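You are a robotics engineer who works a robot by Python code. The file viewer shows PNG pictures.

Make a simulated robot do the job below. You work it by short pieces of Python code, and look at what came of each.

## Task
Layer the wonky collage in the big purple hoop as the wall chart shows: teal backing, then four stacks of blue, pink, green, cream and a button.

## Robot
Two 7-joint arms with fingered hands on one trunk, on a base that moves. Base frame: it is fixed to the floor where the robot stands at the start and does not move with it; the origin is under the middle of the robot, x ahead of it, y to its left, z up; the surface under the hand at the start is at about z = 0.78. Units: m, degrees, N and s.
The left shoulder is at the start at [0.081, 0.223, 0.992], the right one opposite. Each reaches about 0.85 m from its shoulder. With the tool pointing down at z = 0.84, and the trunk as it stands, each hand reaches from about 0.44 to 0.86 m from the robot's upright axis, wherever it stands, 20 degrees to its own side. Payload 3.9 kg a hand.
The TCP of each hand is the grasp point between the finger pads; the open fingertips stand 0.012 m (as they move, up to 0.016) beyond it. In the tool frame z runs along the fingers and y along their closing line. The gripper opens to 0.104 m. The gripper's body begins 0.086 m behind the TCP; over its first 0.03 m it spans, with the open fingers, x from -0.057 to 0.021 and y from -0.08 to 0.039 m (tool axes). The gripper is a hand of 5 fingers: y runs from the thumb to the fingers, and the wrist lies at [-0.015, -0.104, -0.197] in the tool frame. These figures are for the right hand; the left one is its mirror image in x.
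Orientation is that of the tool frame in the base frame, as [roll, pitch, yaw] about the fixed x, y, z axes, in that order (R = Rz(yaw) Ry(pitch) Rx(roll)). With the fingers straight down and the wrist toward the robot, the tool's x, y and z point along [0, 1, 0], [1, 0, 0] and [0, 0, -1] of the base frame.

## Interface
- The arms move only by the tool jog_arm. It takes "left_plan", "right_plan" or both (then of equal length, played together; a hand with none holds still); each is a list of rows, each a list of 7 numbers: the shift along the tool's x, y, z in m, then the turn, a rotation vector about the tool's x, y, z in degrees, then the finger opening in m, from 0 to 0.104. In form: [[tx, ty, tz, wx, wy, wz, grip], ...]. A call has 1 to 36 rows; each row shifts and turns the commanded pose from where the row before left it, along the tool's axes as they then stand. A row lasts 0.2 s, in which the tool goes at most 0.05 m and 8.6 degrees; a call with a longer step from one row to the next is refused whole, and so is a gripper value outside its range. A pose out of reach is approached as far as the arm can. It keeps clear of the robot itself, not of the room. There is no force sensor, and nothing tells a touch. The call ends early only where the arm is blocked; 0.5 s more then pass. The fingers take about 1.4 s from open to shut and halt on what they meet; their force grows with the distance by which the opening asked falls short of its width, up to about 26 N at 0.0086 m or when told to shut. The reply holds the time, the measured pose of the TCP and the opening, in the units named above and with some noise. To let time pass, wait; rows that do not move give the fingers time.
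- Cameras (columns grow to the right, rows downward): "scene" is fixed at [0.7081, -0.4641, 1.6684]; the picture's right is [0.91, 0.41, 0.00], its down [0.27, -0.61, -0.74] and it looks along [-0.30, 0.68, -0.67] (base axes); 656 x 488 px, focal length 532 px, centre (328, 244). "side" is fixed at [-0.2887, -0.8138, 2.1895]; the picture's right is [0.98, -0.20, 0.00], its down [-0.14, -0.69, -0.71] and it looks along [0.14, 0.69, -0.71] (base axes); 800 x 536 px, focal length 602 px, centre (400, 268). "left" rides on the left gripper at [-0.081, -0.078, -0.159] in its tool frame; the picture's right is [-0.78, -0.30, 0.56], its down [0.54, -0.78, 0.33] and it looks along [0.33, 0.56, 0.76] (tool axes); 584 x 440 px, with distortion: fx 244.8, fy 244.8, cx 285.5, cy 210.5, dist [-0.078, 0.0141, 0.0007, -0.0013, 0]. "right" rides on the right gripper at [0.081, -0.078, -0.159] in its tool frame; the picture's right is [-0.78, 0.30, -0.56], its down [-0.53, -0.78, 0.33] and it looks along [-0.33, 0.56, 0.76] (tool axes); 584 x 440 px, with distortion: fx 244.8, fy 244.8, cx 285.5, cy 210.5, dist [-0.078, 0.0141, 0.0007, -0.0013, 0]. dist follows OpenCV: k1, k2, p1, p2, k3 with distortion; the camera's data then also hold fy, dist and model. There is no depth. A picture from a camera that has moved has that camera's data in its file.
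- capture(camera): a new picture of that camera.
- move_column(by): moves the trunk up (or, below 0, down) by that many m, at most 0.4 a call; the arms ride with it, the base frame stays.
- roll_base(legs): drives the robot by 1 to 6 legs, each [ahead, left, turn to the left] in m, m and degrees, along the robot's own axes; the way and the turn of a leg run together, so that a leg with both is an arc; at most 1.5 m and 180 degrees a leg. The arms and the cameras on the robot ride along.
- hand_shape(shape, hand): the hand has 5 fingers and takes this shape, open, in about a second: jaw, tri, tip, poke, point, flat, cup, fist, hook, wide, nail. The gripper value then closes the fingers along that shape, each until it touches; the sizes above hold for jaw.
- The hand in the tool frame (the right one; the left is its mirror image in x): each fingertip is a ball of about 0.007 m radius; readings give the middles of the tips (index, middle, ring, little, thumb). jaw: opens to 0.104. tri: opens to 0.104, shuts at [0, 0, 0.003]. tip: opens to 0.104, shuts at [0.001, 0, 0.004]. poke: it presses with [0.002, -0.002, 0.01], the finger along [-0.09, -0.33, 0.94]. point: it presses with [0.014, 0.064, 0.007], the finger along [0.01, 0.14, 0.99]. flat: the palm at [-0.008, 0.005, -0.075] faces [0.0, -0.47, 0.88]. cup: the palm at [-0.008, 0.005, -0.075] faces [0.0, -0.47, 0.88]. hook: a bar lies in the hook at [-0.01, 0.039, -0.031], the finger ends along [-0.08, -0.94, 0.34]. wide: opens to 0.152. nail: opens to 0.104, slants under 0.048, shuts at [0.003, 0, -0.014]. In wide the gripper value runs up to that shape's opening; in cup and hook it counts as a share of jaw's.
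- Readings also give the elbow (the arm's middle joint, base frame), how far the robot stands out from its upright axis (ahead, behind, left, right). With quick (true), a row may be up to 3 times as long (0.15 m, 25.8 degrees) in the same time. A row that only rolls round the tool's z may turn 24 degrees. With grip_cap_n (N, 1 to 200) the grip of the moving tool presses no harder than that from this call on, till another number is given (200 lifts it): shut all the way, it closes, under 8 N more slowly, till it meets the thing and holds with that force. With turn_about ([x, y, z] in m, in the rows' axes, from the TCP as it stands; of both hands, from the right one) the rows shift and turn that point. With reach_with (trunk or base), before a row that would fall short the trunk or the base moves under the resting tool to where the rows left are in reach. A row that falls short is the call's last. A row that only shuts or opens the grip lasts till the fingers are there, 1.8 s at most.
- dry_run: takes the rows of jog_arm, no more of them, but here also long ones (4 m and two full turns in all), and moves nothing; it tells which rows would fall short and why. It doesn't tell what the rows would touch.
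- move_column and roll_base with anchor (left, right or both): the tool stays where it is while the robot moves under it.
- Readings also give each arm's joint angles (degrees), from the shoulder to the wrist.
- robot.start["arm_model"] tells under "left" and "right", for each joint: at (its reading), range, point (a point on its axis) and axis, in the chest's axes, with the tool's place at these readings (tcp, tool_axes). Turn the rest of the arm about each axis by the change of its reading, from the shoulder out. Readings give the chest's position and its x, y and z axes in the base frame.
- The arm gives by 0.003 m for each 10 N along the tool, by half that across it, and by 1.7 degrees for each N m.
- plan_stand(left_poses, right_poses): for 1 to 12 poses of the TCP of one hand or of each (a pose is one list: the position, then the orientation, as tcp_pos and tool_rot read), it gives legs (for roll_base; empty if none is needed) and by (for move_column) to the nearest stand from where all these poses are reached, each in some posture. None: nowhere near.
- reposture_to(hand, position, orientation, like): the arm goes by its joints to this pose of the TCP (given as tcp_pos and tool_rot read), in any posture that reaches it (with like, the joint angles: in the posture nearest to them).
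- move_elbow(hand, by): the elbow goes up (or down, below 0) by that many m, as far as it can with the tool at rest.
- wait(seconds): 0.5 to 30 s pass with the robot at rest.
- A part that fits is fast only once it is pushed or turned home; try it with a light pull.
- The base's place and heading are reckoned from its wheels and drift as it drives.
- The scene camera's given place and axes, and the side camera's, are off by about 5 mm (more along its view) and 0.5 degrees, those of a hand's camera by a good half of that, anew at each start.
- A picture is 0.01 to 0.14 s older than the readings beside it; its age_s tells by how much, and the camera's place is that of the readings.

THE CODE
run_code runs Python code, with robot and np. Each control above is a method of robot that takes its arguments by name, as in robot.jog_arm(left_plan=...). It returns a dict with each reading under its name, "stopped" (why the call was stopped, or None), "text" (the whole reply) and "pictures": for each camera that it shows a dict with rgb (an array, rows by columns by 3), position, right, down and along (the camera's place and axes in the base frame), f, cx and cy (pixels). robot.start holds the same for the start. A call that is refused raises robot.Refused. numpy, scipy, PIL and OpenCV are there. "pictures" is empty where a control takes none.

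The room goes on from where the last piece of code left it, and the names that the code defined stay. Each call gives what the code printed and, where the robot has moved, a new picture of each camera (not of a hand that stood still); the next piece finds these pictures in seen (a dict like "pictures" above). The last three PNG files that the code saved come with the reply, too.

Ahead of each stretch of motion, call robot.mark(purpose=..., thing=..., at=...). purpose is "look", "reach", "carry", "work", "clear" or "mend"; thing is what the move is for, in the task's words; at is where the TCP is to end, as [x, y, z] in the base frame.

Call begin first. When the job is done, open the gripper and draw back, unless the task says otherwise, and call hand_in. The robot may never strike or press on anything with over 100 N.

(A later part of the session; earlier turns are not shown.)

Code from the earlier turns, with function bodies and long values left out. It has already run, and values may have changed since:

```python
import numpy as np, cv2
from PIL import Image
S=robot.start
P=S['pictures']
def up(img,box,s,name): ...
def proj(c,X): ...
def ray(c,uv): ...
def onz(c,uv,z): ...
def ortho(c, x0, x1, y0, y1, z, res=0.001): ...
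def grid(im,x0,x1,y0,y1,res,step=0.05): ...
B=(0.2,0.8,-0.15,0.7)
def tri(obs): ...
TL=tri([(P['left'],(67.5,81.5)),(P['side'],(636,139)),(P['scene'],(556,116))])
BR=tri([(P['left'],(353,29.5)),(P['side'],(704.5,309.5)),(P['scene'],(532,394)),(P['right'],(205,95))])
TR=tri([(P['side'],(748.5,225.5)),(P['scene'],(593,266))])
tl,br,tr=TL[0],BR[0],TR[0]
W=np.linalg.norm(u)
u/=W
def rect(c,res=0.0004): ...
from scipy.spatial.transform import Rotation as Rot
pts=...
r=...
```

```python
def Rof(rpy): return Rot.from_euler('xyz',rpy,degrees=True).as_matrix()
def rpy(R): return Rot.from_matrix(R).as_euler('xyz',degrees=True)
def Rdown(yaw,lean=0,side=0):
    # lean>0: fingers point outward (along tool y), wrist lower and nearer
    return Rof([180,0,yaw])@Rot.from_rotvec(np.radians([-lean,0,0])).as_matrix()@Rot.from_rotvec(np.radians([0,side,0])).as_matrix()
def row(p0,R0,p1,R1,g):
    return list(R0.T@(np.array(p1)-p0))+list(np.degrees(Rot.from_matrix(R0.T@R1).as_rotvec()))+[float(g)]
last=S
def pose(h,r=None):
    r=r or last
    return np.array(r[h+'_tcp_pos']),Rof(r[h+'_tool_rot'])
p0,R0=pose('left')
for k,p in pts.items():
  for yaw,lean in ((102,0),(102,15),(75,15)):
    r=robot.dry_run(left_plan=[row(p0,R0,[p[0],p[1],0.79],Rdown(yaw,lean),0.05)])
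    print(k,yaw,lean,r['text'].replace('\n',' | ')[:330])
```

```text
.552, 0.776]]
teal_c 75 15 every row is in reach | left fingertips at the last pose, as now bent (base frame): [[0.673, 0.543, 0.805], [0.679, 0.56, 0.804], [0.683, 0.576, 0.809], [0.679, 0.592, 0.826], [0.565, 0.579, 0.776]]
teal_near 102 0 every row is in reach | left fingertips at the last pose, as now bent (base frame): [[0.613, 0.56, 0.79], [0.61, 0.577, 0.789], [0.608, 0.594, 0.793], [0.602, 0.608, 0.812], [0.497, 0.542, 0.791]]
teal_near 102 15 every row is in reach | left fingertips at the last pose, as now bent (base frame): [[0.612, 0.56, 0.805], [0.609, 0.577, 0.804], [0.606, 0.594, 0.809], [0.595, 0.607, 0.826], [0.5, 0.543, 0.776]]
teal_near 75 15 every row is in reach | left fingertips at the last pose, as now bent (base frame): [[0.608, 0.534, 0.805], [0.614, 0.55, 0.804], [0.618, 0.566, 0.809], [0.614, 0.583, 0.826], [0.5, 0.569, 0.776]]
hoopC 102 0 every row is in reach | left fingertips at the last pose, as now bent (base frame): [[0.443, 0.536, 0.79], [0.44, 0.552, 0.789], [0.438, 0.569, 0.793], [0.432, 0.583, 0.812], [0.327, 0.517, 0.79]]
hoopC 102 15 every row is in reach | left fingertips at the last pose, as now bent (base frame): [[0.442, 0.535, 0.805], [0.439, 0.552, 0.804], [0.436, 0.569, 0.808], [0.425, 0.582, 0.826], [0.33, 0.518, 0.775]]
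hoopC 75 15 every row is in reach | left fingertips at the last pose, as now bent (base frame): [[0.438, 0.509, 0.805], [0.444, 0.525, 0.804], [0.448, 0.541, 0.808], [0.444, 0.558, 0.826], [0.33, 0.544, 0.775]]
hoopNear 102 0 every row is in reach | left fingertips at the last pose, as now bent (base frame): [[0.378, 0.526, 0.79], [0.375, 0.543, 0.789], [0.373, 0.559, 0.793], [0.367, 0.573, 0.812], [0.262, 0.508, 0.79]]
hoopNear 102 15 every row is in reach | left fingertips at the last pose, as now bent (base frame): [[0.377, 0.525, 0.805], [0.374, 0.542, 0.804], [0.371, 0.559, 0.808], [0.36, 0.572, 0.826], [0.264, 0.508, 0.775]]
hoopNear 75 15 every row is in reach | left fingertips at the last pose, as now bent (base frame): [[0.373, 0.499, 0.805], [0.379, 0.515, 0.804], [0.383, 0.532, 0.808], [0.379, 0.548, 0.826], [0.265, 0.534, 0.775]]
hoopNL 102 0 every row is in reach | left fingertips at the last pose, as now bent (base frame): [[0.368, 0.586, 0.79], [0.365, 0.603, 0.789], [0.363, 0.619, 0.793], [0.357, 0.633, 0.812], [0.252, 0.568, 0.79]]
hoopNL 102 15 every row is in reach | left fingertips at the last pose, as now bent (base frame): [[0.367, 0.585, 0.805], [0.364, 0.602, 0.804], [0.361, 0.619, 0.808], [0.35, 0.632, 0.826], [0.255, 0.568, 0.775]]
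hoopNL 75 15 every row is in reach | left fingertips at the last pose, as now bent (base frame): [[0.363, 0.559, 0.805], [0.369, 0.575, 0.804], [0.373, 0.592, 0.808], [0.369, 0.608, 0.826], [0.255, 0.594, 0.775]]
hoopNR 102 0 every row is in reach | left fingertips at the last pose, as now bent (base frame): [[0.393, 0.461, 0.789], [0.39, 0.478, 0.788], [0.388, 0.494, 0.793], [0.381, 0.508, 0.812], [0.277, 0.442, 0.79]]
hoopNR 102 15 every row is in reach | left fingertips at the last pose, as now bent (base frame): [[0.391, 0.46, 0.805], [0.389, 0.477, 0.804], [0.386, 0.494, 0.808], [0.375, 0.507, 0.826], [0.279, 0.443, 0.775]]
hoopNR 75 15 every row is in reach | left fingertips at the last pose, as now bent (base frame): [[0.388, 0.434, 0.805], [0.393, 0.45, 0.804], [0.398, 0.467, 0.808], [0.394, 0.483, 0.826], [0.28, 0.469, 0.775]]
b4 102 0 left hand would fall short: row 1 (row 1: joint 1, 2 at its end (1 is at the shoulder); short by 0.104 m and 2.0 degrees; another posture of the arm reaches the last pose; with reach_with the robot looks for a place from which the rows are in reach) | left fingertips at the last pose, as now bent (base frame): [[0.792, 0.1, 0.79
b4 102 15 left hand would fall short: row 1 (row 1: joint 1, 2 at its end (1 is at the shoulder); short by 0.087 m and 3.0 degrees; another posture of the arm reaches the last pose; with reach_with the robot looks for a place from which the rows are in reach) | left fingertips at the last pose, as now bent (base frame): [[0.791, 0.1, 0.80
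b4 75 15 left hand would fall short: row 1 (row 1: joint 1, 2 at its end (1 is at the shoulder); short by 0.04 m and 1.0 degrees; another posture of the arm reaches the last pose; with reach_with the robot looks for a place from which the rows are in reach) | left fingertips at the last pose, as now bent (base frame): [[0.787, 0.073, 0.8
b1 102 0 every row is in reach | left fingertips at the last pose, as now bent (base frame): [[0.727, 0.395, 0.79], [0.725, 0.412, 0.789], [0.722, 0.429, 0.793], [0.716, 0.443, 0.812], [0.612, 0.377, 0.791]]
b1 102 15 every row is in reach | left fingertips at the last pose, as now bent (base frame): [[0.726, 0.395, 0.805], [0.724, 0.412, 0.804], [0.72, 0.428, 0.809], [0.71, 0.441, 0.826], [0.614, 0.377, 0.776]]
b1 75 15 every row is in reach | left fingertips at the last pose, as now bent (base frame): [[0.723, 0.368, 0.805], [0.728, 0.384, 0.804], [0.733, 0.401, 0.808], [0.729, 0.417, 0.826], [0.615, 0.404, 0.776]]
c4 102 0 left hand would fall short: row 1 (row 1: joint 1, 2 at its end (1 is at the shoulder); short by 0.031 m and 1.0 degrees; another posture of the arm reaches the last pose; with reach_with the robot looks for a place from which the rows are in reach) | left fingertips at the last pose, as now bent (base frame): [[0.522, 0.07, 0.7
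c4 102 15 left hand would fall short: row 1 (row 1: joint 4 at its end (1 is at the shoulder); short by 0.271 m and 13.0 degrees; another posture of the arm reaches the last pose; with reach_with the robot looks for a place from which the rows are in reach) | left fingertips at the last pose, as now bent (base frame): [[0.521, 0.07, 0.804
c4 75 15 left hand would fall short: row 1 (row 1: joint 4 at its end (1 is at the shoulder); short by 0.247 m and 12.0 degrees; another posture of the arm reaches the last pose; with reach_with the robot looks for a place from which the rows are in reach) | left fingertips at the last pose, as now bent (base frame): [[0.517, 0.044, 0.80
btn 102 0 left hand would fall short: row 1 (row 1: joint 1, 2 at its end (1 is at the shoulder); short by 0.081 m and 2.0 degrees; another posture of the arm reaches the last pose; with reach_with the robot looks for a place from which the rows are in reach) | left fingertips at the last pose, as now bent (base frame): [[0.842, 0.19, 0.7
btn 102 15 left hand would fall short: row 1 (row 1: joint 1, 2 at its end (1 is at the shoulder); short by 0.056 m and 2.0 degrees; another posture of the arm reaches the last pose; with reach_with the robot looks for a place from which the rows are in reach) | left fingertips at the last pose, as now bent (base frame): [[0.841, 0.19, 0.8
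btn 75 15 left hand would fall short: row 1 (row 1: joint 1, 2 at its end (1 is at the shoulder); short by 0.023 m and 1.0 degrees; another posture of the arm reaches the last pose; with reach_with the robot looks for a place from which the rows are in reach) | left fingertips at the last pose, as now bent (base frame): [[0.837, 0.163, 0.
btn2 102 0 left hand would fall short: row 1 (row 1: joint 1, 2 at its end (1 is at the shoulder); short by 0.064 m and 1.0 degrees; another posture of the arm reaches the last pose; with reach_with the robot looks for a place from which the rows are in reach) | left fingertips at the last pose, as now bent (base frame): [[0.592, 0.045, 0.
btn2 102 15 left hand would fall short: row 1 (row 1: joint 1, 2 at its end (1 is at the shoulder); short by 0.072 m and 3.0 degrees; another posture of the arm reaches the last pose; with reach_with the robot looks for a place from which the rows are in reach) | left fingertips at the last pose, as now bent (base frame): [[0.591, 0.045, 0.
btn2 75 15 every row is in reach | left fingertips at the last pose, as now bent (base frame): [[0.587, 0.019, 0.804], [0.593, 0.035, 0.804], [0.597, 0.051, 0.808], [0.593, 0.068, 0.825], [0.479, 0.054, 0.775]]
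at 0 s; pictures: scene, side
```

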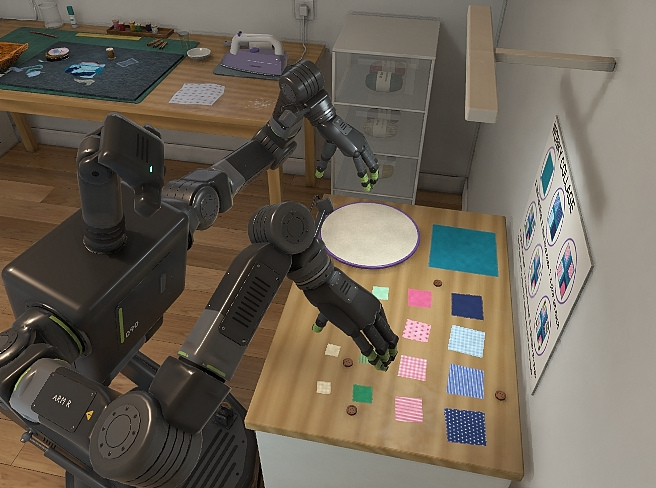

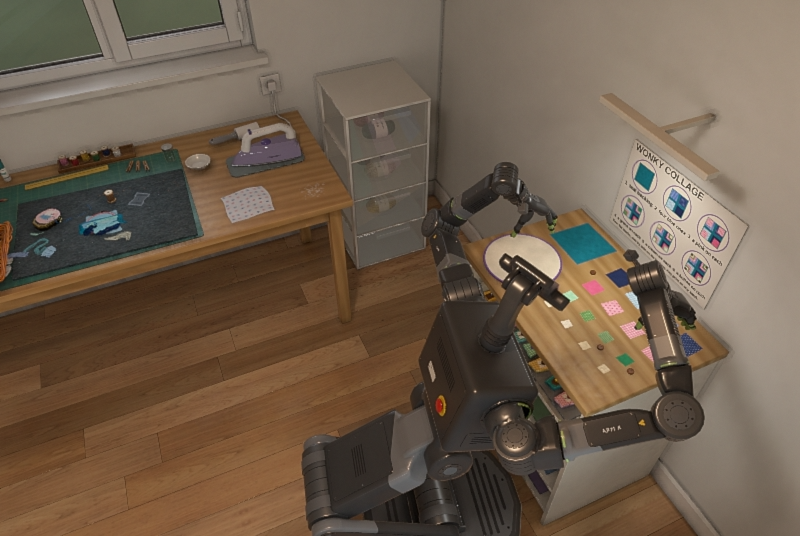

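```python
from scipy.optimize import least_squares
AM=S['arm_model']
def chest(r): return np.array(r['chest position']),np.array(r['chest axes']).T
def fk(h,q,ch,pts_out=False):
    m=AM[h]; R=np.eye(3); t=np.zeros(3); js=[]
    for i in range(7):
        a=np.array(m['axis'][i]); a=a/np.linalg.norm(a); p=np.array(m['point'][i])
        js.append(R@p+t)
        Ri=Rot.from_rotvec(a*np.radians(q[i]-m['at'][i])).as_matrix()
        t=R@(p-Ri@p)+t; R=R@Ri
    tcp=R@np.array(m['tcp'])+t; Rt=R@np.array(m['tool_axes']).T
    cp,cR=ch
    if pts_out: return cp+cR@tcp,cR@Rt,[cp+cR@j for j in js]
    return cp+cR@tcp,cR@Rt
CH=chest(S)
print(fk('left',S['left_joint angles'],CH,True))
def ik(h,p,R,q0,ch,w=0.02):
    rg=np.array(AM[h]['range']); mid=rg.mean(1); half=(rg[:,1]-rg[:,0])/2
    def f(q):
        pp,RR=fk(h,q,ch)
        return np.r_[(pp-p)*100,Rot.from_matrix(R.T@RR).as_rotvec()*30,w*((q-mid)/half)**4*5]
    s=least_squares(f,np.clip(q0,rg[:,0]+1,rg[:,1]-1),bounds=(rg[:,0],rg[:,1]),x_scale=30,max_nfev=80)
    pp,RR=fk(h,s.x,ch)
    return s.x,np.linalg.norm(pp-p),np.min(np.minimum(s.x-rg[:,0],rg[:,1]-s.x))
for yaw in (12,35,57,80,102):
    print('yaw',yaw)
    for k,p in pts.items():
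        q,e,mg=ik('left',np.array([p[0],p[1],0.79]),Rdown(yaw),S['left_joint angles'],CH)
        print('  ',k,np.round(q),'err %.3f margin %.0f'%(e,mg),'elbow',np.round(fk('left',q,CH,True)[2][3],2))
```

```text
(array([0.34730363, 0.42151471, 1.00512785]), array([[ 3.74915659e-04,  1.00002149e+00, -4.08879648e-05],
       [ 1.00000592e+00, -3.38928427e-04, -6.38522328e-04],
       [-5.41104551e-04, -4.01225694e-05, -1.00002729e+00]]), [array([0.08063491, 0.15278215, 0.99153381]), array([0.08056314, 0.2222824 , 0.99151671]), array([0.08316327, 0.31944522, 0.97696389]), array([0.10025839, 0.54829944, 0.95935606]), array([0.15013233, 0.52483849, 1.04131856]), array([0.24279819, 0.43660745, 1.20234252]), array([0.27592783, 0.4366518 , 1.15841503])])
yaw 12
   teal_c [ 101.   43.  -47.    7.   83. -101. -110.] err 0.042 margin 5 elbow [0.33 0.43 0.99]
   teal_near [ 101.   46.  -59.    7.   95. -107. -112.] err 0.006 margin 5 elbow [0.32 0.45 0.99]
   hoopC [-14.  85.  33.  80. 122. -93. -88.] err 0.000 margin 22 elbow [0.09 0.55 0.97]
   hoopNear [ -33.   73.   60.   92.  116. -100.  -84.] err 0.000 margin 15 elbow [0.03 0.54 0.93]
   hoopNL [ -35.   76.   62.   78.  116. -105.  -94.] err 0.000 margin 10 elbow [0.04 0.54 0.94]
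   hoopNR [-28.  72.  55. 104. 116. -93. -73.] err 0.000 margin 22 elbow [0.03 0.54 0.92]
   b4 [102.   1. -55.   7.  91. -80. -75.] err 0.011 margin 5 elbow [0.41 0.21 0.99]
   b1 [102.  28. -60.   7.  97. -96. -97.] err 0.008 margin 5 elbow [0.38 0.36 0.99]
   c4 [ 90.  44. -73. 113.  91. -64. -12.] err 0.000 margin 31 elbow [0.32 0.44 0.94]
   btn [102.   9. -60.   7.  97. -79. -82.] err 0.045 margin 5 elbow [0.41 0.25 0.99]
   btn2 [ 92.  34. -73.  95.  93. -66. -21.] err 0.000 margin 49 elbow [0.36 0.39 0.93]
yaw 35
   teal_c [100.  44. -39.   7.  79. -92. -92.] err 0.017 margin 5 elbow [0.33 0.44 0.99]
   teal_near [ 89.  63. -57.  41. 107. -89. -78.] err 0.000 margin 26 elbow [0.24 0.51 0.96]
   hoopC [-20.  75.  48.  89. 111. -87. -64.] err 0.000 margin 28 elbow [0.05 0.54 0.93]
   hoopNear [-32.  64.  65. 100. 109. -92. -63.] err 0.000 margin 23 elbow [-0.    0.53  0.9 ]
   hoopNL [-34.  67.  67.  86. 110. -96. -73.] err 0.000 margin 19 elbow [0.01 0.53 0.91]
   hoopNR [-28.  64.  60. 112. 107. -87. -51.] err 0.000 margin 28 elbow [0.   0.52 0.89]
   b4 [ 96.  14. -65.  39.  88. -67. -36.] err 0.000 margin 37 elbow [0.4  0.28 0.95]
   b1 [ 93.  44. -62.  42. 101. -79. -61.] err 0.000 margin 36 elbow [0.32 0.44 0.95]
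   c4 [ 93.  46. -77. 122.  72. -63.  22.] err 0.000 margin 22 elbow [0.32 0.44 0.95]
   btn [102.   8. -55.   7.  88. -70. -62.] err 0.018 margin 5 elbow [0.41 0.25 0.99]
   btn2 [ 93.  36. -76. 105.  75. -63.  13.] err 0.000 margin 39 elbow [0.35 0.4  0.94]
yaw 57
   teal_c [ 92.  55. -55.  31.  97. -78. -62.] err 0.000 margin 29 elbow [0.28 0.48 0.96]
   teal_near [ 73.  70. -42.  61. 100. -75. -50.] err 0.000 margin 40 elbow [0.19 0.53 0.94]
   hoopC [-21.  67.  55.  99.  98. -81. -41.] err 0.000 margin 34 elbow [0.03 0.53 0.89]
   hoopNear [-30.  57.  68. 109.  98. -87. -41.] err 0.000 margin 28 elbow [-0.03  0.51  0.87]
   hoopNL [-31.  60.  70.  96. 101. -89. -52.] err 0.000 margin 26 elbow [-0.02  0.52  0.88]
   hoopNR [-27.  57.  63. 120.  95. -83. -29.] err 0.000 margin 24 elbow [-0.02  0.51  0.86]
   b4 [ 92.  18. -62.  55.  67. -65.  -1.] err 0.000 margin 41 elbow [0.39 0.31 0.93]
   b1 [ 84.  50. -51.  61.  85. -71. -30.] err 0.000 margin 44 elbow [0.29 0.46 0.92]
   c4 [ 88.  42. -72. 127.  56. -78.  50.] err 0.000 margin 17 elbow [0.33 0.43 0.92]
   btn [ 99.  12. -60.  22.  79. -62. -29.] err 0.000 margin 20 elbow [0.4  0.28 0.97]
   btn2 [ 98.  35. -83. 111.  61. -68.  46.] err 0.000 margin 33 elbow [0.36 0.4  0.96]
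yaw 80
   teal_c [ 79.  62. -43.  55.  82. -68. -26.] err 0.000 margin 47 elbow [0.24 0.51 0.93]
   teal_near [ 57.  74. -27.  75.  85. -67. -18.] err 0.000 margin 48 elbow [0.16 0.53 0.93]
   hoopC [-21.  62.  57. 109.  82. -78. -14.] err 0.000 margin 35 elbow [0.01 0.52 0.87]
   hoopNear [-29.  52.  69. 118.  84. -83. -17.] err 0.000 margin 26 elbow [-0.04  0.49  0.85]
   hoopNL [-29.  54.  72. 106.  87. -84. -28.] err 0.000 margin 31 elbow [-0.04  0.5   0.86]
   hoopNR [-27.  53.  64. 129.  80. -81.  -4.] err 0.000 margin 15 elbow [-0.03  0.49  0.85]
   b4 [ 96.  19. -73.  61.  56. -66.  33.] err 0.000 margin 42 elbow [0.39 0.31 0.95]
   b1 [ 80.  52. -49.  74.  67. -68.   3.] err 0.000 margin 47 elbow [0.28 0.47 0.91]
   c4 [-55. 147.  68. 129.  57. -70.  95.] err 0.000 margin 0 elbow [0.35 0.39 1.08]
   btn [ 97.  18. -67.  41.  63. -61.  12.] err 0.000 margin 39 elbow [0.4  0.31 0.96]
   btn2 [-66. 147.  78. 115.  57. -69.  80.] err 0.014 margin 0 elbow [0.36 0.38 1.04]
yaw 102
   teal_c [ 73.  64. -39.  67.  64. -67.   7.] err 0.000 margin 48 elbow [0.22 0.51 0.92]
   teal_near [ 48.  71. -17.  85.  64. -70.  13.] err 0.000 margin 45 elbow [0.16 0.53 0.91]
   hoopC [-21.  60.  56. 118.  66. -79.  13.] err 0.000 margin 26 elbow [0.   0.51 0.86]
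   hoopNear [-29.  50.  69. 127.  69. -83.   9.] err 0.000 margin 17 elbow [-0.05  0.48  0.84]
   hoopNL [-28.  50.  72. 115.  72. -83.  -3.] err 0.000 margin 29 elbow [-0.05  0.49  0.84]
   hoopNR [-29.  53.  62. 137.  65. -83.  23.] err 0.000 margin 7 elbow [-0.04  0.49  0.85]
   b4 [101.  15. -85.  60.  53. -73.  61.] err 0.000 margin 38 elbow [0.4  0.29 0.98]
   b1 [ 83.  53. -56.  80.  54. -72.  34.] err 0.000 margin 43 elbow [0.28 0.47 0.92]
   c4 [-66. 147.  80. 128.  58. -90. 109.] err 0.017 margin 0 elbow [0.36 0.38 1.04]
   btn [ 98.  15. -72.  43.  50. -67.  41.] err 0.000 margin 38 elbow [0.4  0.29 0.96]
   btn2 [-66. 147.  79. 117.  57. -81. 100.] err 0.038 margin 0 elbow [0.36 0.38 1.04]
at 0 s; pictures: none, as the robot has not moved
```

```python
def cap(name,n=3):
    L=[robot.capture(camera=name) for i in range(n)]
    cs=[r['pictures'][name] for r in L]
    c=dict(cs[0]); c['rgb']=np.mean([x['rgb'].astype(float) for x in cs],0).round().astype(np.uint8)
    for k in ('position','right','down','along'): c[k]=np.mean([x[k] for x in cs],0)
    c['spread']=np.std([x['position'] for x in cs],0); c['keys']=list(L[0].keys())
    c['all']=L
    return c
V0={k:cap(k,5) for k in ('left','right','scene','side')}
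for k in V0: print(k,V0[k]['position'],V0[k]['spread'],V0[k]['keys'])
print(V0['left']['all'][0]['text'])
print([r['pictures']['left']['along'] for r in V0['left']['all']])
print('floor pts',onz(P['right'],np.array([[309,275],[309,355],[306,430],[232,250],[420,368]]),0).round(2))
print('lamp',tri([(P['side'],(706.5,178)),(P['scene'],(466,119))]),tri([(P['side'],(601,99)),(P['scene'],(468,7))]))
```

```text
left [0.2724 0.3444 1.1636] [0. 0. 0.] ['stopped', 'text', 'taken', 'pictures']
right [0.4562 0.0967 1.1798] [5.55111512e-17 0.00000000e+00 0.00000000e+00] ['stopped', 'text', 'taken', 'pictures']
scene [ 0.7081 -0.4641  1.6684] [0. 0. 0.] ['stopped', 'text', 'taken', 'pictures']
side [-0.2887 -0.8138  2.1895] [0. 0. 0.] ['stopped', 'text', 'taken', 'pictures']
taken
[array([ 0.5543,  0.3343, -0.7622]), array([ 0.5543,  0.3343, -0.7622]), array([ 0.5543,  0.3343, -0.7622]), array([ 0.5543,  0.3343, -0.7622]), array([ 0.5543,  0.3343, -0.7622])]
floor pts [[ 1.01 -0.72  0.  ]
 [ 0.6  -0.86  0.  ]
 [ 0.27 -0.95  0.  ]
 [ 0.91 -0.22  0.  ]
 [ 0.81 -1.94  0.  ]]
lamp (array([0.62273789, 0.1500397 , 1.34854309]), [array([-0.6,  2.4]), array([ 2.4, -4.2])]) (array([0.53444855, 0.52838073, 1.35480637]), [array([-0.2,  0.6]), array([ 0.6, -1. ])])
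at 0 s; pictures: none, as the robot has not moved
```

```python
from scipy import ndimage as ndi
def orth(c,ctr,half,z,res=0.00025,ang=0.0):
    # up = direction ang (deg) ; returns image and pixel->world function
    if np.isscalar(half): half=(half,half)
    a=np.radians(ang); eu=np.array([np.cos(a),np.sin(a)]); ev=np.array([-np.sin(a),np.cos(a)])
    n0=int(half[0]/res); n1=int(half[1]/res)
    I,J=np.meshgrid(np.arange(-n0,n0+1),np.arange(-n1,n1+1),indexing='ij')
    XY=np.array(ctr[:2])-I[...,None]*res*eu-J[...,None]*res*ev
    uv=proj(c,np.concatenate([XY,np.full(I.shape+(1,),z)],-1)).astype(np.float32)
    im=cv2.remap(c['rgb'],uv[...,0],uv[...,1],cv2.INTER_CUBIC)
    return im,XY
def fitsq(c,ctr,size,z,res=0.00025):
    im,XY=orth(c,ctr,size*0.72+0.012,z,res)
    f=im.astype(float)+3; s=f.sum(-1,keepdims=True); ch=f/s
    D=np.linalg.norm(XY-np.array(ctr[:2]),axis=-1)
    ring=(D>size*0.72+0.003)&(D<size*0.72+0.010)&(s[...,0]>30)
    if ring.sum()<50: return None
    bg=np.median(f[ring],0); b=bg/np.linalg.norm(bg)
    d=np.linalg.norm(f-(f@b)[...,None]*b,axis=-1)
    d=ndi.gaussian_filter(d,2)
    ins=np.percentile(d[D<size*0.3],35)
    m=ndi.binary_fill_holes(ndi.binary_closing(d>ins*0.5,iterations=4))
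    m=ndi.binary_opening(m,iterations=6)
    lab,n=ndi.label(m); k=lab[lab.shape[0]//2,lab.shape[1]//2]
    if k==0: return None
    m=lab==k; p=XY[m]; cc=p.mean(0); q=p-cc; zc=q[:,0]+1j*q[:,1]
    ang=(np.degrees(np.angle(-np.sum(zc**4)))/4-12+45)%90-45+12
    return np.array([cc[0],cc[1],ang,np.sqrt(m.sum())*res])
init={'T':(0.62,0.565,0.16),
'b1':(0.671,0.389,0.07),'b2':(0.693,0.292,0.07),'b3':(0.714,0.192,0.07),'b4':(0.734,0.097,0.07),
'p1':(0.568,0.366,0.054),'p2':(0.59,0.273,0.054),'p3':(0.611,0.18,0.054),'p4':(0.63,0.088,0.054),
'g1':(0.482,0.345,0.038),'g2':(0.501,0.258,0.038),'g3':(0.521,0.17,0.038),'g4':(0.539,0.083,0.038),
'c1':(0.408,0.329,0.028),'c2':(0.428,0.24,0.028),'c3':(0.447,0.153,0.028),'c4':(0.466,0.065,0.028)}
F0={}
for k,(x,y,s) in init.items():
    F0[k]={cn:fitsq(V0[cn],(x,y),s,0.781) for cn in ('left','right','scene')}
    print(k,*[ (cn[0],None if v is None else [round(v[0],4),round(v[1],4),round(v[2],1),round(v[3],4)]) for cn,v in F0[k].items()])
```

```text
T ('l', [np.float64(0.62), np.float64(0.565), np.float64(0.0), np.float64(0.2522)]) ('r', None) ('s', [np.float64(0.6155), np.float64(0.5575), np.float64(12.3), np.float64(0.1604)])
b1 ('l', [np.float64(0.6707), np.float64(0.3895), np.float64(14.3), np.float64(0.0686)]) ('r', [np.float64(0.6748), np.float64(0.385), np.float64(17.4), np.float64(0.0639)]) ('s', [np.float64(0.6665), np.float64(0.3782), np.float64(14.4), np.float64(0.068)])
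b2 ('l', [np.float64(0.6929), np.float64(0.293), np.float64(6.5), np.float64(0.069)]) ('r', [np.float64(0.6918), np.float64(0.2914), np.float64(6.2), np.float64(0.069)]) ('s', [np.float64(0.6883), np.float64(0.2825), np.float64(6.5), np.float64(0.0686)])
b3 ('l', [np.float64(0.7137), np.float64(0.1942), np.float64(11.0), np.float64(0.0683)]) ('r', [np.float64(0.7117), np.float64(0.1921), np.float64(10.3), np.float64(0.0682)]) ('s', [np.float64(0.709), np.float64(0.1845), np.float64(10.6), np.float64(0.0676)])
b4 ('l', [np.float64(0.7358), np.float64(0.0995), np.float64(17.9), np.float64(0.0698)]) ('r', [np.float64(0.7328), np.float64(0.0971), np.float64(17.3), np.float64(0.0699)]) ('s', [np.float64(0.7308), np.float64(0.0906), np.float64(17.9), np.float64(0.0687)])
p1 ('l', [np.float64(0.5677), np.float64(0.3674), np.float64(15.3), np.float64(0.0519)]) ('r', [np.float64(0.568), np.float64(0.3661), np.float64(-0.0), np.float64(0.0997)]) ('s', [np.float64(0.5643), np.float64(0.3572), np.float64(14.9), np.float64(0.0511)])
p2 ('l', [np.float64(0.5898), np.float64(0.2749), np.float64(6.5), np.float64(0.0517)]) ('r', [np.float64(0.5883), np.float64(0.2743), np.float64(5.8), np.float64(0.0517)]) ('s', [np.float64(0.5859), np.float64(0.2653), np.float64(6.4), np.float64(0.0513)])
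p3 ('l', [np.float64(0.6101), np.float64(0.1815), np.float64(11.7), np.float64(0.0525)]) ('r', [np.float64(0.6078), np.float64(0.1804), np.float64(11.2), np.float64(0.0523)]) ('s', [np.float64(0.606), np.float64(0.1726), np.float64(11.3), np.float64(0.052)])
p4 ('l', [np.float64(0.631), np.float64(0.0895), np.float64(19.5), np.float64(0.0508)]) ('r', [np.float64(0.6278), np.float64(0.0882), np.float64(18.9), np.float64(0.0507)]) ('s', [np.float64(0.6269), np.float64(0.0812), np.float64(19.5), np.float64(0.0503)])
g1 ('l', [np.float64(0.4813), np.float64(0.3455), np.float64(17.4), np.float64(0.037)]) ('r', None) ('s', [np.float64(0.479), np.float64(0.3375), np.float64(14.5), np.float64(0.036)])
g2 ('l', [np.float64(0.5009), np.float64(0.2591), np.float64(7.5), np.float64(0.0371)]) ('r', [np.float64(0.5016), np.float64(0.2565), np.float64(8.1), np.float64(0.0329)]) ('s', [np.float64(0.5033), np.float64(0.2558), np.float64(0.2), np.float64(0.0736)])
g3 ('l', [np.float64(0.5203), np.float64(0.1715), np.float64(12.3), np.float64(0.0371)]) ('r', [np.float64(0.5178), np.float64(0.1713), np.float64(11.7), np.float64(0.0368)]) ('s', [np.float64(0.5207), np.float64(0.1698), np.float64(0.3), np.float64(0.0764)])
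g4 ('l', [np.float64(0.5404), np.float64(0.0841), np.float64(17.8), np.float64(0.0364)]) ('r', [np.float64(0.537), np.float64(0.0836), np.float64(17.1), np.float64(0.0363)]) ('s', [np.float64(0.5367), np.float64(0.0764), np.float64(17.1), np.float64(0.0357)])
c1 ('l', [np.float64(0.4076), np.float64(0.3302), np.float64(13.3), np.float64(0.0262)]) ('r', None) ('s', [np.float64(0.408), np.float64(0.329), np.float64(0.0), np.float64(0.0622)])
c2 ('l', [np.float64(0.4273), np.float64(0.2417), np.float64(7.5), np.float64(0.0268)]) ('r', [np.float64(0.428), np.float64(0.24), np.float64(0.0), np.float64(0.0622)]) ('s', [np.float64(0.428), np.float64(0.24), np.float64(0.0), np.float64(0.0622)])
c3 ('l', [np.float64(0.4472), np.float64(0.1543), np.float64(10.2), np.float64(0.0272)]) ('r', [np.float64(0.4443), np.float64(0.1548), np.float64(9.9), np.float64(0.027)]) ('s', [np.float64(0.444), np.float64(0.1466), np.float64(9.6), np.float64(0.0271)])
c4 ('l', [np.float64(0.4671), np.float64(0.0665), np.float64(20.1), np.float64(0.0263)]) ('r', [np.float64(0.4634), np.float64(0.0666), np.float64(19.2), np.float64(0.026)]) ('s', [np.float64(0.4638), np.float64(0.0592), np.float64(19.9), np.float64(0.0263)])
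at 0 s; pictures: none, as the robot has not moved
```

```python
def corr(c,x):
    # x: shift (m, base) and small turn (rad, base)
    d=dict(c); R=Rot.from_rotvec(x[3:6]).as_matrix()
    d['position']=c['position']+x[:3]
    for k in ('right','down','along'): d[k]=R@c[k]
    return d
good={'left':[k for k in init if k!='T'],'right':['b2','b3','b4','p2','p3','p4','g3','g4','c3','c4'],'scene':['T','b1','b2','b3','b4','p1','p2','p3','p4','g4','c3','c4']}
obs=[(cn,k,proj(V0[cn],[*F0[k][cn][:2],0.781])) for cn in good for k in good[cn]]
names=list(init)
def res(x):
    cams={cn:corr(V0[cn],x[6*i:6*i+6]) for i,cn in enumerate(good)}
    z=x[18]; XY=x[19:].reshape(-1,2); r=[]
    for cn,k,uv in obs: r+=list((proj(cams[cn],[*XY[names.index(k)],z])-uv)/0.15)
    for i,(sp,sr) in enumerate([(0.002,0.2),(0.002,0.2),(0.005,0.4)]): r+=list(x[6*i:6*i+3]/sp)+list(x[6*i+3:6*i+6]/np.radians(sr))
    r.append((z-0.78)/0.005)
    return np.array(r)
x0=np.r_[np.zeros(18),0.781,np.array([init[k][:2] for k in names]).ravel()]
s=least_squares(res,x0,x_scale=0.001); x=s.x
sd=np.sqrt(np.diag(np.linalg.inv(s.jac.T@s.jac)))
print(np.round(x[:18].reshape(3,6),4),x[18],sd[18],np.sqrt(np.mean(s.fun**2)))
POS={k:x[19:].reshape(-1,2)[i] for i,k in enumerate(names)}; print({k:v.round(4) for k,v in POS.items()},sd[19:23])
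XS=x[12:18].copy(); XL0=x[:6].copy()
cs=corr(V0['scene'],XS); cl=corr(V0['left'],XL0)
def hoopfit(c,z):
    a=np.radians(np.arange(0,360,3)); rr=np.arange(0.10,0.145,0.00025); out=[]
    for t in a:
        XY=np.array([0.386,0.53])+rr[:,None]*[np.cos(t),np.sin(t)]
        uv=proj(c,np.c_[XY,np.full(len(rr),z)]).astype(np.float32)
        v=cv2.remap(c['rgb'],uv[None,:,0],uv[None,:,1],cv2.INTER_LINEAR)[0].astype(float)
        g=v[:,1]; g0=np.median(g[:20])
        if g0<150: continue
        i=np.argmax(g<(g0+70)/2)
        if i>20 and (v[i:i+20,2]-v[i:i+20,1]).max()>25: out.append(XY[i])
    out=np.array(out)
    f=least_squares(lambda p:np.linalg.norm(out-p[:2],axis=1)-p[2],[0.386,0.53,0.12],loss='soft_l1',f_scale=0.001)
    return f.x.round(4),len(out),np.std(f.fun).round(4)
for z in (0.78,0.785,0.79,0.795): print(z,hoopfit(cs,z),hoopfit(cl,z))
up(V0['scene']['rgb'],(315,195,510,285),6,'a.png'); up(V0['left']['rgb'],(240,205,400,390),6,'b.png')
```

```text
[[-0.0006 -0.0002 -0.0003 -0.0004 -0.0004 -0.0042]
 [ 0.0012 -0.0001 -0.0007 -0.0019 -0.0008  0.005 ]
 [-0.0036  0.002   0.0046  0.002  -0.0051 -0.0027]] 0.7817034873444274 0.0023110106406736245 0.3075523753692077
{'T': array([0.6187, 0.568 ]), 'b1': array([0.6695, 0.3873]), 'b2': array([0.6913, 0.2909]), 'b3': array([0.7118, 0.1922]), 'b4': array([0.7335, 0.0976]), 'p1': array([0.5667, 0.3658]), 'p2': array([0.5883, 0.2733]), 'p3': array([0.6083, 0.18  ]), 'p4': array([0.6288, 0.0882]), 'g1': array([0.4804, 0.3442]), 'g2': array([0.4996, 0.258 ]), 'g3': array([0.5187, 0.1705]), 'g4': array([0.5383, 0.0832]), 'c1': array([0.4068, 0.3293]), 'c2': array([0.4261, 0.2409]), 'c3': array([0.4455, 0.1537]), 'c4': array([0.4651, 0.0659])} [0.00223779 0.00267984 0.00218143 0.0020177 ]
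0.78 (array([0.3812, 0.535 , 0.1247]), 60, np.float64(0.0007)) (array([0.3878, 0.5291, 0.1266]), 95, np.float64(0.0002))
0.785 (array([0.3832, 0.5294, 0.1239]), 60, np.float64(0.0006)) (array([0.3862, 0.5268, 0.1249]), 92, np.float64(0.0002))
0.79 (array([0.3848, 0.524 , 0.1233]), 59, np.float64(0.0006)) (array([0.3847, 0.5244, 0.1233]), 94, np.float64(0.0002))
0.795 (array([0.3869, 0.5181, 0.1225]), 57, np.float64(0.0006)) (array([0.3832, 0.522 , 0.1217]), 91, np.float64(0.0002))
at 0 s; pictures: a.png, b.png
```

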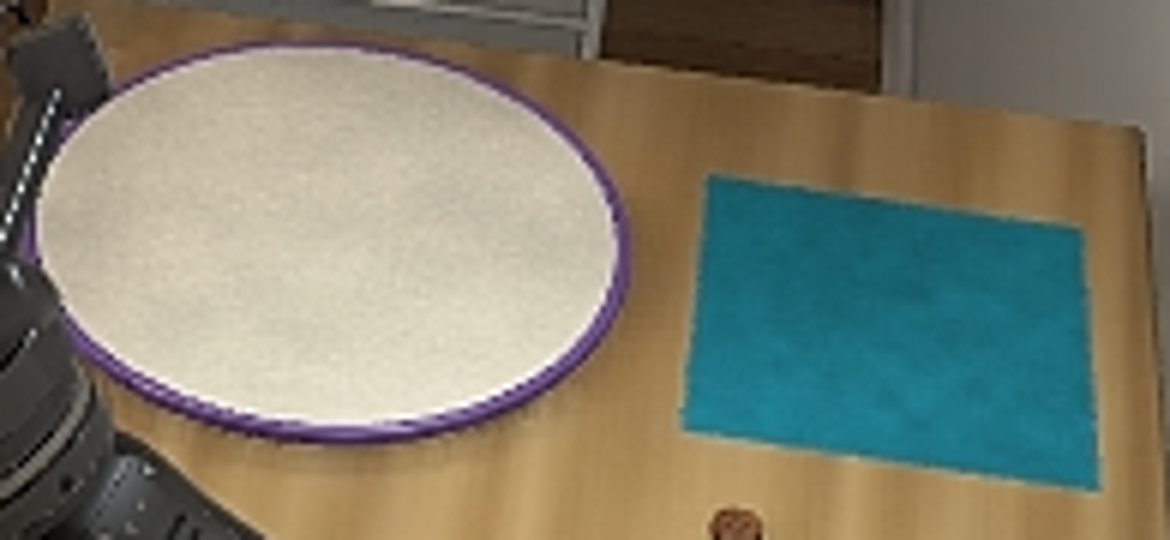

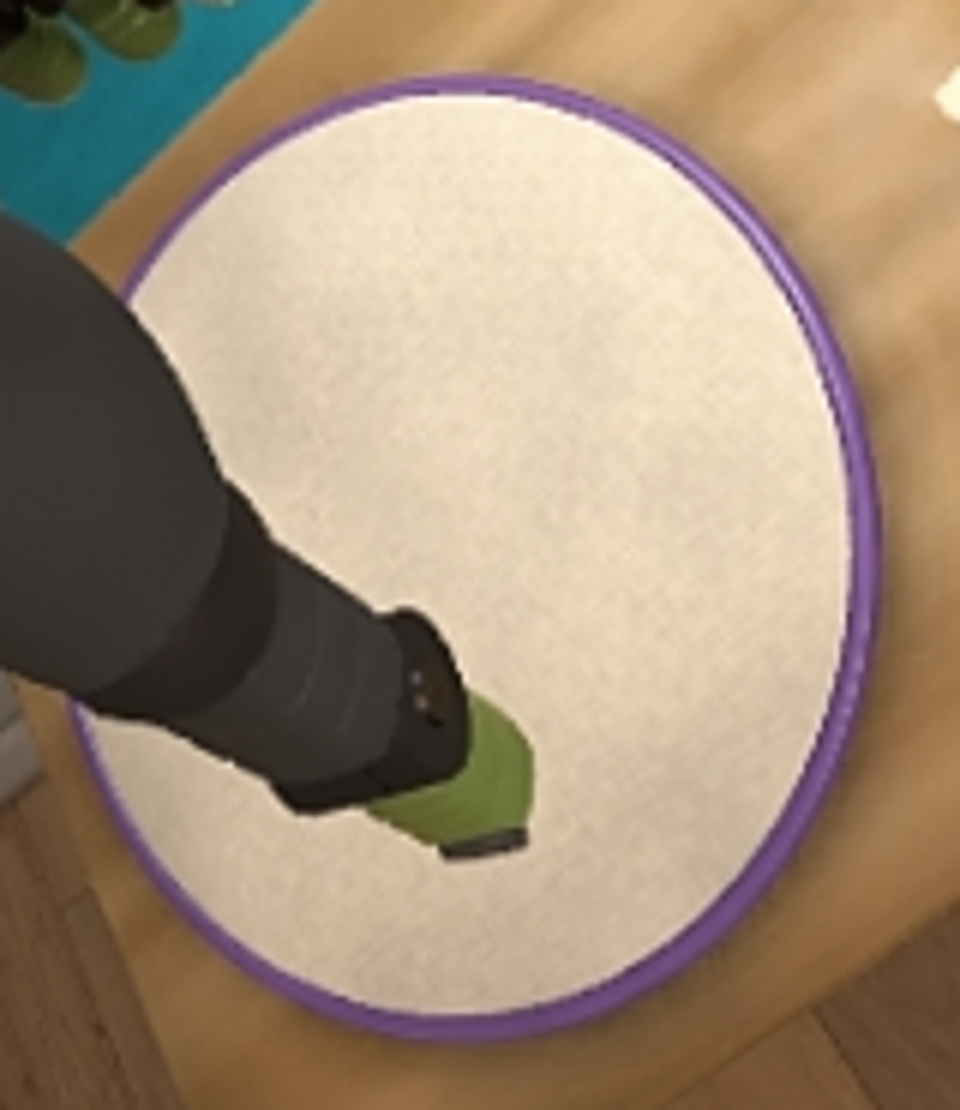

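```python
from scipy.spatial.transform import Slerp
from scipy.interpolate import CubicSpline, PchipInterpolator
TA=12.0
EU=np.array([np.cos(np.radians(TA)),np.sin(np.radians(TA))]); EV=np.array([-EU[1],EU[0]])
HC=np.array([0.3848,0.5243])
LOG=[]
def note(r):
    global last
    last=r; LOG.append({k:v for k,v in r.items() if k!='pictures'}); return r
def rows_from(p0,R0,poses):
    out=[]
    for p,R,g in poses:
        out.append([float(v) for v in row(p0,R0,p,R,g)]); p0,R0=np.array(p),R
    return out
def path(p0,R0,g0,way,R1,g1,vmax=0.04,wmax=7.0,n=None,rwin=(0,1),gwin=(0,1),rnd=0.03):
    # polyline with rounded corners, eased in and out
    W=[np.array(p0,float)]+[np.array(w,float) for w in way]
    pts=[W[0]]
    for i in range(1,len(W)-1):
        a,b,c=W[i-1],W[i],W[i+1]; la=np.linalg.norm(a-b); lc=np.linalg.norm(c-b)
        ra=min(rnd,la*(0.5 if i>1 else 0.7)); rc=min(rnd,lc*(0.5 if i<len(W)-2 else 0.7))
        A=b+(a-b)/la*ra; C=b+(c-b)/lc*rc
        for t in np.linspace(0,1,12): pts.append((1-t)**2*A+2*t*(1-t)*b+t*t*C)
    pts.append(W[-1]); pts=np.array(pts)
    s=np.r_[0,np.cumsum(np.linalg.norm(np.diff(pts,axis=0),axis=1)+1e-9)]; L=s[-1]
    rv=Rot.from_matrix(R0.T@R1).as_rotvec(); ang=np.degrees(np.linalg.norm(rv))
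    if n is None: n=int(max(2,np.ceil(1.35*L/vmax),np.ceil(1.35*ang/wmax/(rwin[1]-rwin[0]))))
    t=np.arange(1,n+1)/n; e=0.35*t+0.65*(3*t*t-2*t**3)
    out=[]
    for k in e:
        p=np.array([np.interp(k*L,s,pts[:,j]) for j in range(3)])
        kr=np.clip((k-rwin[0])/(rwin[1]-rwin[0]),0,1); kg=np.clip((k-gwin[0])/(gwin[1]-gwin[0]),0,1)
        out.append((p,R0@Rot.from_rotvec(rv*kr).as_matrix(),g0+(g1-g0)*kg))
    return out
robot.mark(purpose='reach',thing='teal backing',at=[0.568,0.557,0.792])
r=note(robot.hand_shape(shape='tip',hand='left')); print(r['text'])
pT=POS['T']-0.052*EU
pl,Rl=pose('left'); pr,Rr=pose('right')
LP=path(pl,Rl,0.104,[[*(pT-0.03*EU),0.90],[*pT,0.835]],Rdown(102),0.026,n=14)
RP=path(pr,Rr,0.104,[[0.38,-0.36,1.0]],Rdown(80),0.104,n=14)
d=robot.dry_run(left_plan=rows_from(pl,Rl,LP),right_plan=rows_from(pr,Rr,RP)); print(d['text'])
```

```text
time: 0.9
left_tcp_pos: [0.3487, 0.424, 1.0034]
left_tool_rot: [-179.9, 0.1, 90.1]
left_finger_gap: 0.1031
left_shape: tip
left_fingertips: [[-0.0007, 0.0575, 0.0033], [0.0096, -0.0048, -0.0425], [0.0249, -0.0073, -0.05], [0.0363, -0.009, -0.0545], [-0.0002, -0.0589, 0.0023]]
left_joint angles: [24.6, 81.4, 46.8, 121.9, 93.9, -110.8, 27.3]
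left_elbow: [0.0983, 0.5469, 0.9602]
right_tcp_pos: [0.5333, 0.0174, 1.0205]
right_tool_rot: [180.0, 0.1, 90.0]
right_finger_gap: 0.1037
right_shape: jaw
right_fingertips: [[0.0059, 0.0578, 0.0028], [-0.0113, 0.0587, 0.0031], [-0.028, 0.0593, -0.0002], [-0.0427, 0.0577, -0.0191], [0.0, -0.0588, 0.0023]]
right_joint angles: [121.1, 12.1, -68.7, 91.1, -110.3, 106.3, -107.6]
right_elbow: [0.3904, -0.2719, 1.0923]
trunk travel left (down, up): [-0.125, 0.266]
robot x, y, heading: [-0.0009, -0.0034, -0.1]
stands out: [0.61, 0.439, 0.619, 0.34]
chest position: [0.0435, 0.0013, 1.0008]
chest axes: [[0.9681, -0.0005, -0.2504], [0.0, 1.0, -0.002], [0.2504, 0.002, 0.9681]]
every row is in reach
left fingertips at the last pose, as now bent (base frame): [[0.625, 0.567, 0.835], [0.562, 0.564, 0.88], [0.556, 0.579, 0.888], [0.552, 0.589, 0.893], [0.51, 0.544, 0.836]]
right fingertips at the last pose, as now bent (base frame): [[0.438, -0.366, 0.997], [0.436, -0.383, 0.996], [0.433, -0.4, 1.0], [0.428, -0.414, 1.019], [0.321, -0.352, 0.998]]
at 1 s; pictures: scene, side
```

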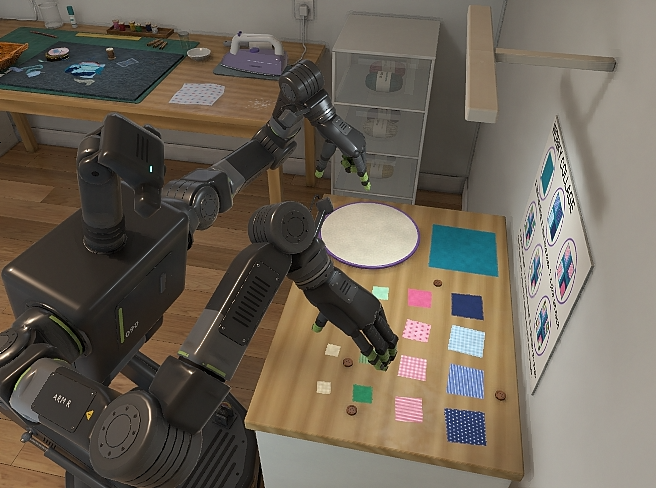

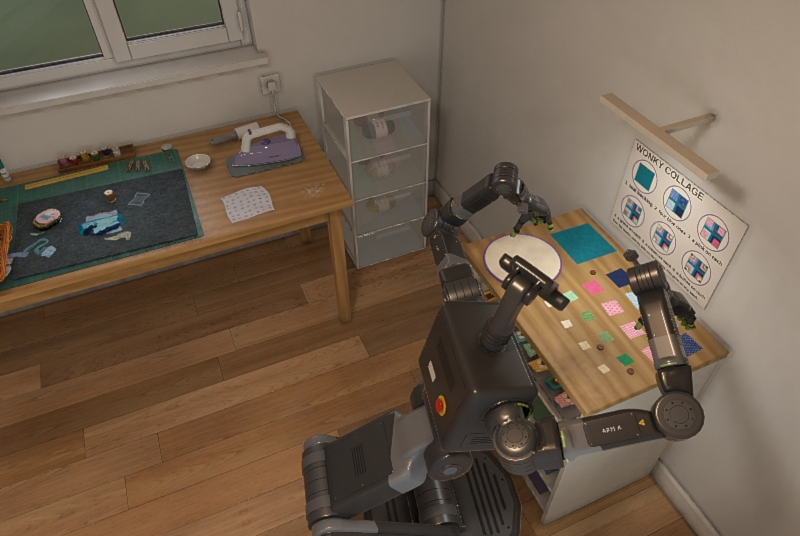

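```python
CMD={'left':[pl,Rl,0.104],'right':[pr,Rr,0.104]}
def show(r,h='left'):
    p,R=pose(h,r); pc,Rc,g=CMD[h]
    print('t',r['time'],'stop',r['stopped'],'tcp',p,'err mm',((p-pc)*1000).round(1),'rot',r[h+'_tool_rot'],'gap',r[h+'_finger_gap'],'idx',r[h+'_fingertips'][0],'th',r[h+'_fingertips'][4],'q',r[h+'_joint angles'])
def run(L,h='left',dry=True,**kw):
    rows=rows_from(CMD[h][0],CMD[h][1],L)
    if dry:
        d=robot.dry_run(**{h+'_plan':rows})
        if 'every row is in reach' not in d['text']: raise RuntimeError(d['text'])
    r=note(robot.jog_arm(**{h+'_plan':rows},**kw)); CMD[h]=[np.array(L[-1][0],float),L[-1][1],L[-1][2]]
    show(r,h)
    if r['stopped']: print(r['text']); raise RuntimeError('stopped')
    return r
r=note(robot.jog_arm(left_plan=rows_from(pl,Rl,LP),right_plan=rows_from(pr,Rr,RP)))
CMD['left']=list(LP[-1]); CMD['right']=list(RP[-1]); show(r); show(r,'right'); print(r['text']); print(r['pictures'].keys())
```

```text
t 5.0 stop None tcp [0.5658 0.556  0.8373] err mm [-2.  -1.2  2.3] rot [-180.0, -0.2, 101.7] gap 0.0267 idx [-0.0003, 0.0202, 0.004] th [0.0002, -0.0212, 0.0034] q [-19.1, 109.6, 22.5, 82.1, 97.9, -44.3, 16.6]
t 5.0 stop None tcp [ 0.3801 -0.3629  0.9999] err mm [ 0.1 -2.9 -0.1] rot [-179.8, -0.2, 80.4] gap 0.1037 idx [0.0059, 0.0578, 0.0028] th [0.0, -0.0588, 0.0023] q [131.2, 85.7, -69.1, 128.0, -87.8, 103.1, -130.2]
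time: 5.0
left_tcp_pos: [0.5658, 0.556, 0.8373]
left_tool_rot: [-180.0, -0.2, 101.7]
left_finger_gap: 0.0267
left_shape: tip
left_fingertips: [[-0.0003, 0.0202, 0.004], [0.0094, -0.0031, -0.0474], [0.0253, -0.0069, -0.055], [0.0368, -0.0074, -0.0627], [0.0002, -0.0212, 0.0034]]
left_joint angles: [-19.1, 109.6, 22.5, 82.1, 97.9, -44.3, 16.6]
left_elbow: [0.1621, 0.531, 1.0824]
right_tcp_pos: [0.3801, -0.3629, 0.9999]
right_tool_rot: [-179.8, -0.2, 80.4]
right_finger_gap: 0.1037
right_shape: jaw
right_fingertips: [[0.0059, 0.0578, 0.0028], [-0.0113, 0.0587, 0.0031], [-0.028, 0.0593, -0.0002], [-0.0427, 0.0577, -0.0191], [0.0, -0.0588, 0.0023]]
right_joint angles: [131.2, 85.7, -69.1, 128.0, -87.8, 103.1, -130.2]
right_elbow: [0.1159, -0.5511, 1.0196]
left joints allow a turn about the tool's z of: [70.0, -130.0]
right joints allow a turn about the tool's z of: [20.0, -30.0]
trunk travel left (down, up): [-0.125, 0.266]
robot x, y, heading: [-0.0009, -0.0034, -0.1]
stands out: [0.613, 0.44, 0.622, 0.616]
chest position: [0.0437, -0.0003, 1.003]
chest axes: [[0.9685, -0.0001, -0.249], [0.0, 1.0, -0.0005], [0.249, 0.0004, 0.9685]]
dict_keys([])
at 5 s; pictures: scene, right, left, side
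```

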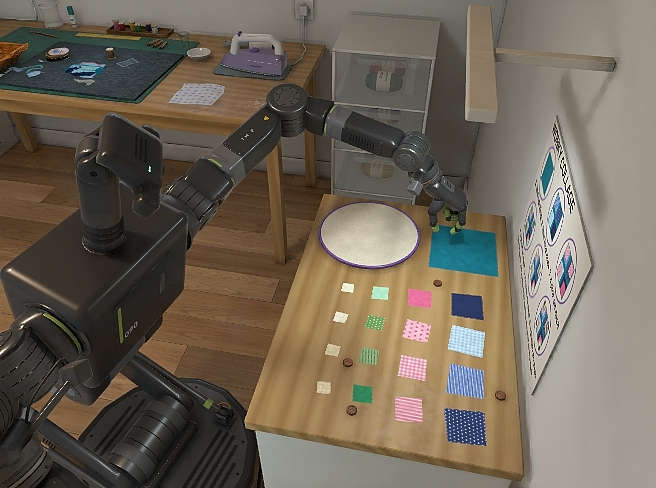

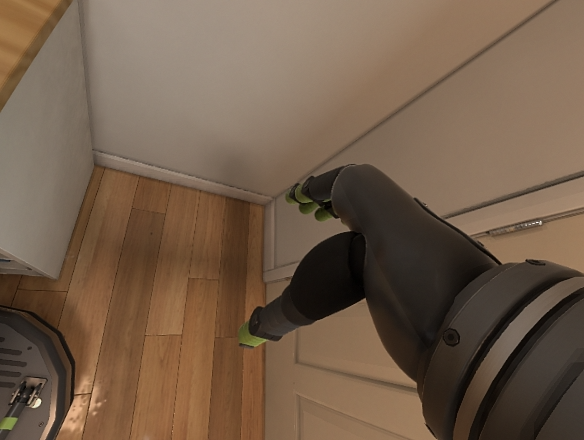

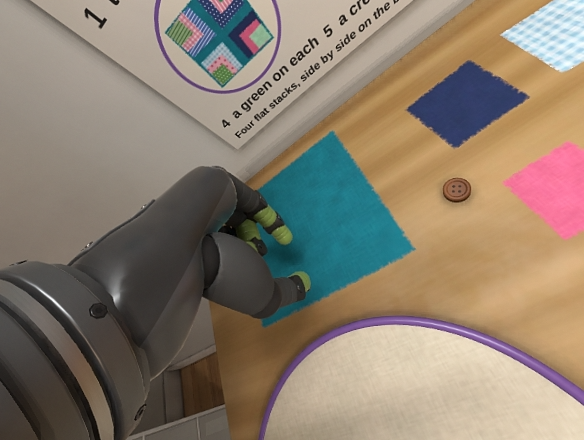

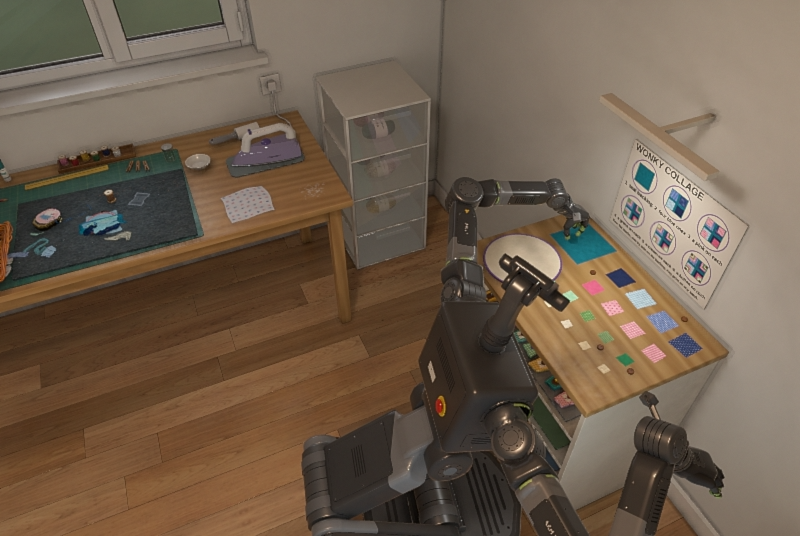

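```python
print(robot.capture(camera='left')['pictures']['left']['position'], seen['left']['position'])
VIEWS=[]
def look(n=3,scene=True):
    c=cap('left',n); c['tcp'],c['R']=pose('left'); c['tips']=np.array(last['left_fingertips']); c.pop('all')
    VIEWS.append(c); return c
def view(c,ctr,half,z,name,res=0.00025,ang=TA,marks=(),step=0.01,sq=()):
    im,XY=orth(c,ctr,half,z,res,ang); im=np.ascontiguousarray(im); n0,n1=im.shape[0]//2,im.shape[1]//2
    a=np.radians(ang); eu=np.array([np.cos(a),np.sin(a)]); ev=np.array([-np.sin(a),np.cos(a)])
    def px(p): d=np.array(p[:2])-np.array(ctr[:2]); return (int(round(n1-d@ev/res)),int(round(n0-d@eu/res)))
    k0=int(n0*res/step); k1=int(n1*res/step)
    for i in range(-k0,k0+1):
        cv2.putText(im,'%d'%round(i*step*1000),(2,int(n0-i*step/res)+4),0,0.4,(255,255,0),1)
        for j in range(-k1,k1+1): cv2.drawMarker(im,(int(round(n1-j*step/res)),int(round(n0-i*step/res))),(255,255,0),cv2.MARKER_CROSS,3,1)
    for j in range(-k1,k1+1): cv2.putText(im,'%d'%round(j*step*1000),(int(n1-j*step/res)-8,12),0,0.4,(255,255,0),1)
    for m in marks: cv2.drawMarker(im,px(m),(255,0,0),cv2.MARKER_CROSS,14,1)
    for (x,y,an,s) in sq:
        t=np.radians(an+45+90*np.arange(4)); q=np.array([px((x+s/2**.5*np.cos(u),y+s/2**.5*np.sin(u))) for u in t]); cv2.polylines(im,[q],True,(255,0,0),1)
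    if name: Image.fromarray(im).save(name)
    return im
c1=look()
cs1=cap('scene',4)
for k in ('b1','p1'): print(k,POS[k],[fitsq(c1,POS[k],init[k][2],z).round(4) for z in (0.7817,)])
view(c1,POS['T'],(0.13,0.13),0.7817,'a.png',sq=[(*POS['T'],12.3,0.16)],marks=[c1['tcp']],step=0.02)
def tipsdraw(c,name,box=(230,190,350,330),s=7):
    x0,y0,x1,y1=box
    im=cv2.resize(c['rgb'][y0:y1,x0:x1],None,fx=s,fy=s,interpolation=cv2.INTER_CUBIC)
    for t in (c['tips'][0],c['tips'][4]):
        X=c['tcp']+c['R']@t; uv=proj(c,X); rad=0.007*c['f']/((X-c['position'])@c['along'])
        cv2.circle(im,(int((uv[0]-x0+0.5)*s),int((uv[1]-y0+0.5)*s)),int(rad*s),(255,0,0),1)
    Image.fromarray(im).save(name)
tipsdraw(c1,'b.png')
print(c1['R'].T@(c1['position']-c1['tcp']), c1['R'].T@c1['along'])
```

```text
[0.5075 0.462  0.9961] [0.5075 0.462  0.9961]
b1 [0.66952563 0.38730325] [array([ 0.671 ,  0.3886, 14.3751,  0.0684])]
p1 [0.56669607 0.36576738] [array([ 0.5716,  0.3735, 17.0166,  0.043 ])]
[-0.07966964 -0.0761507  -0.15907907] [0.33448107 0.55510062 0.7615722 ]
at 5 s; pictures: a.png, b.png
```

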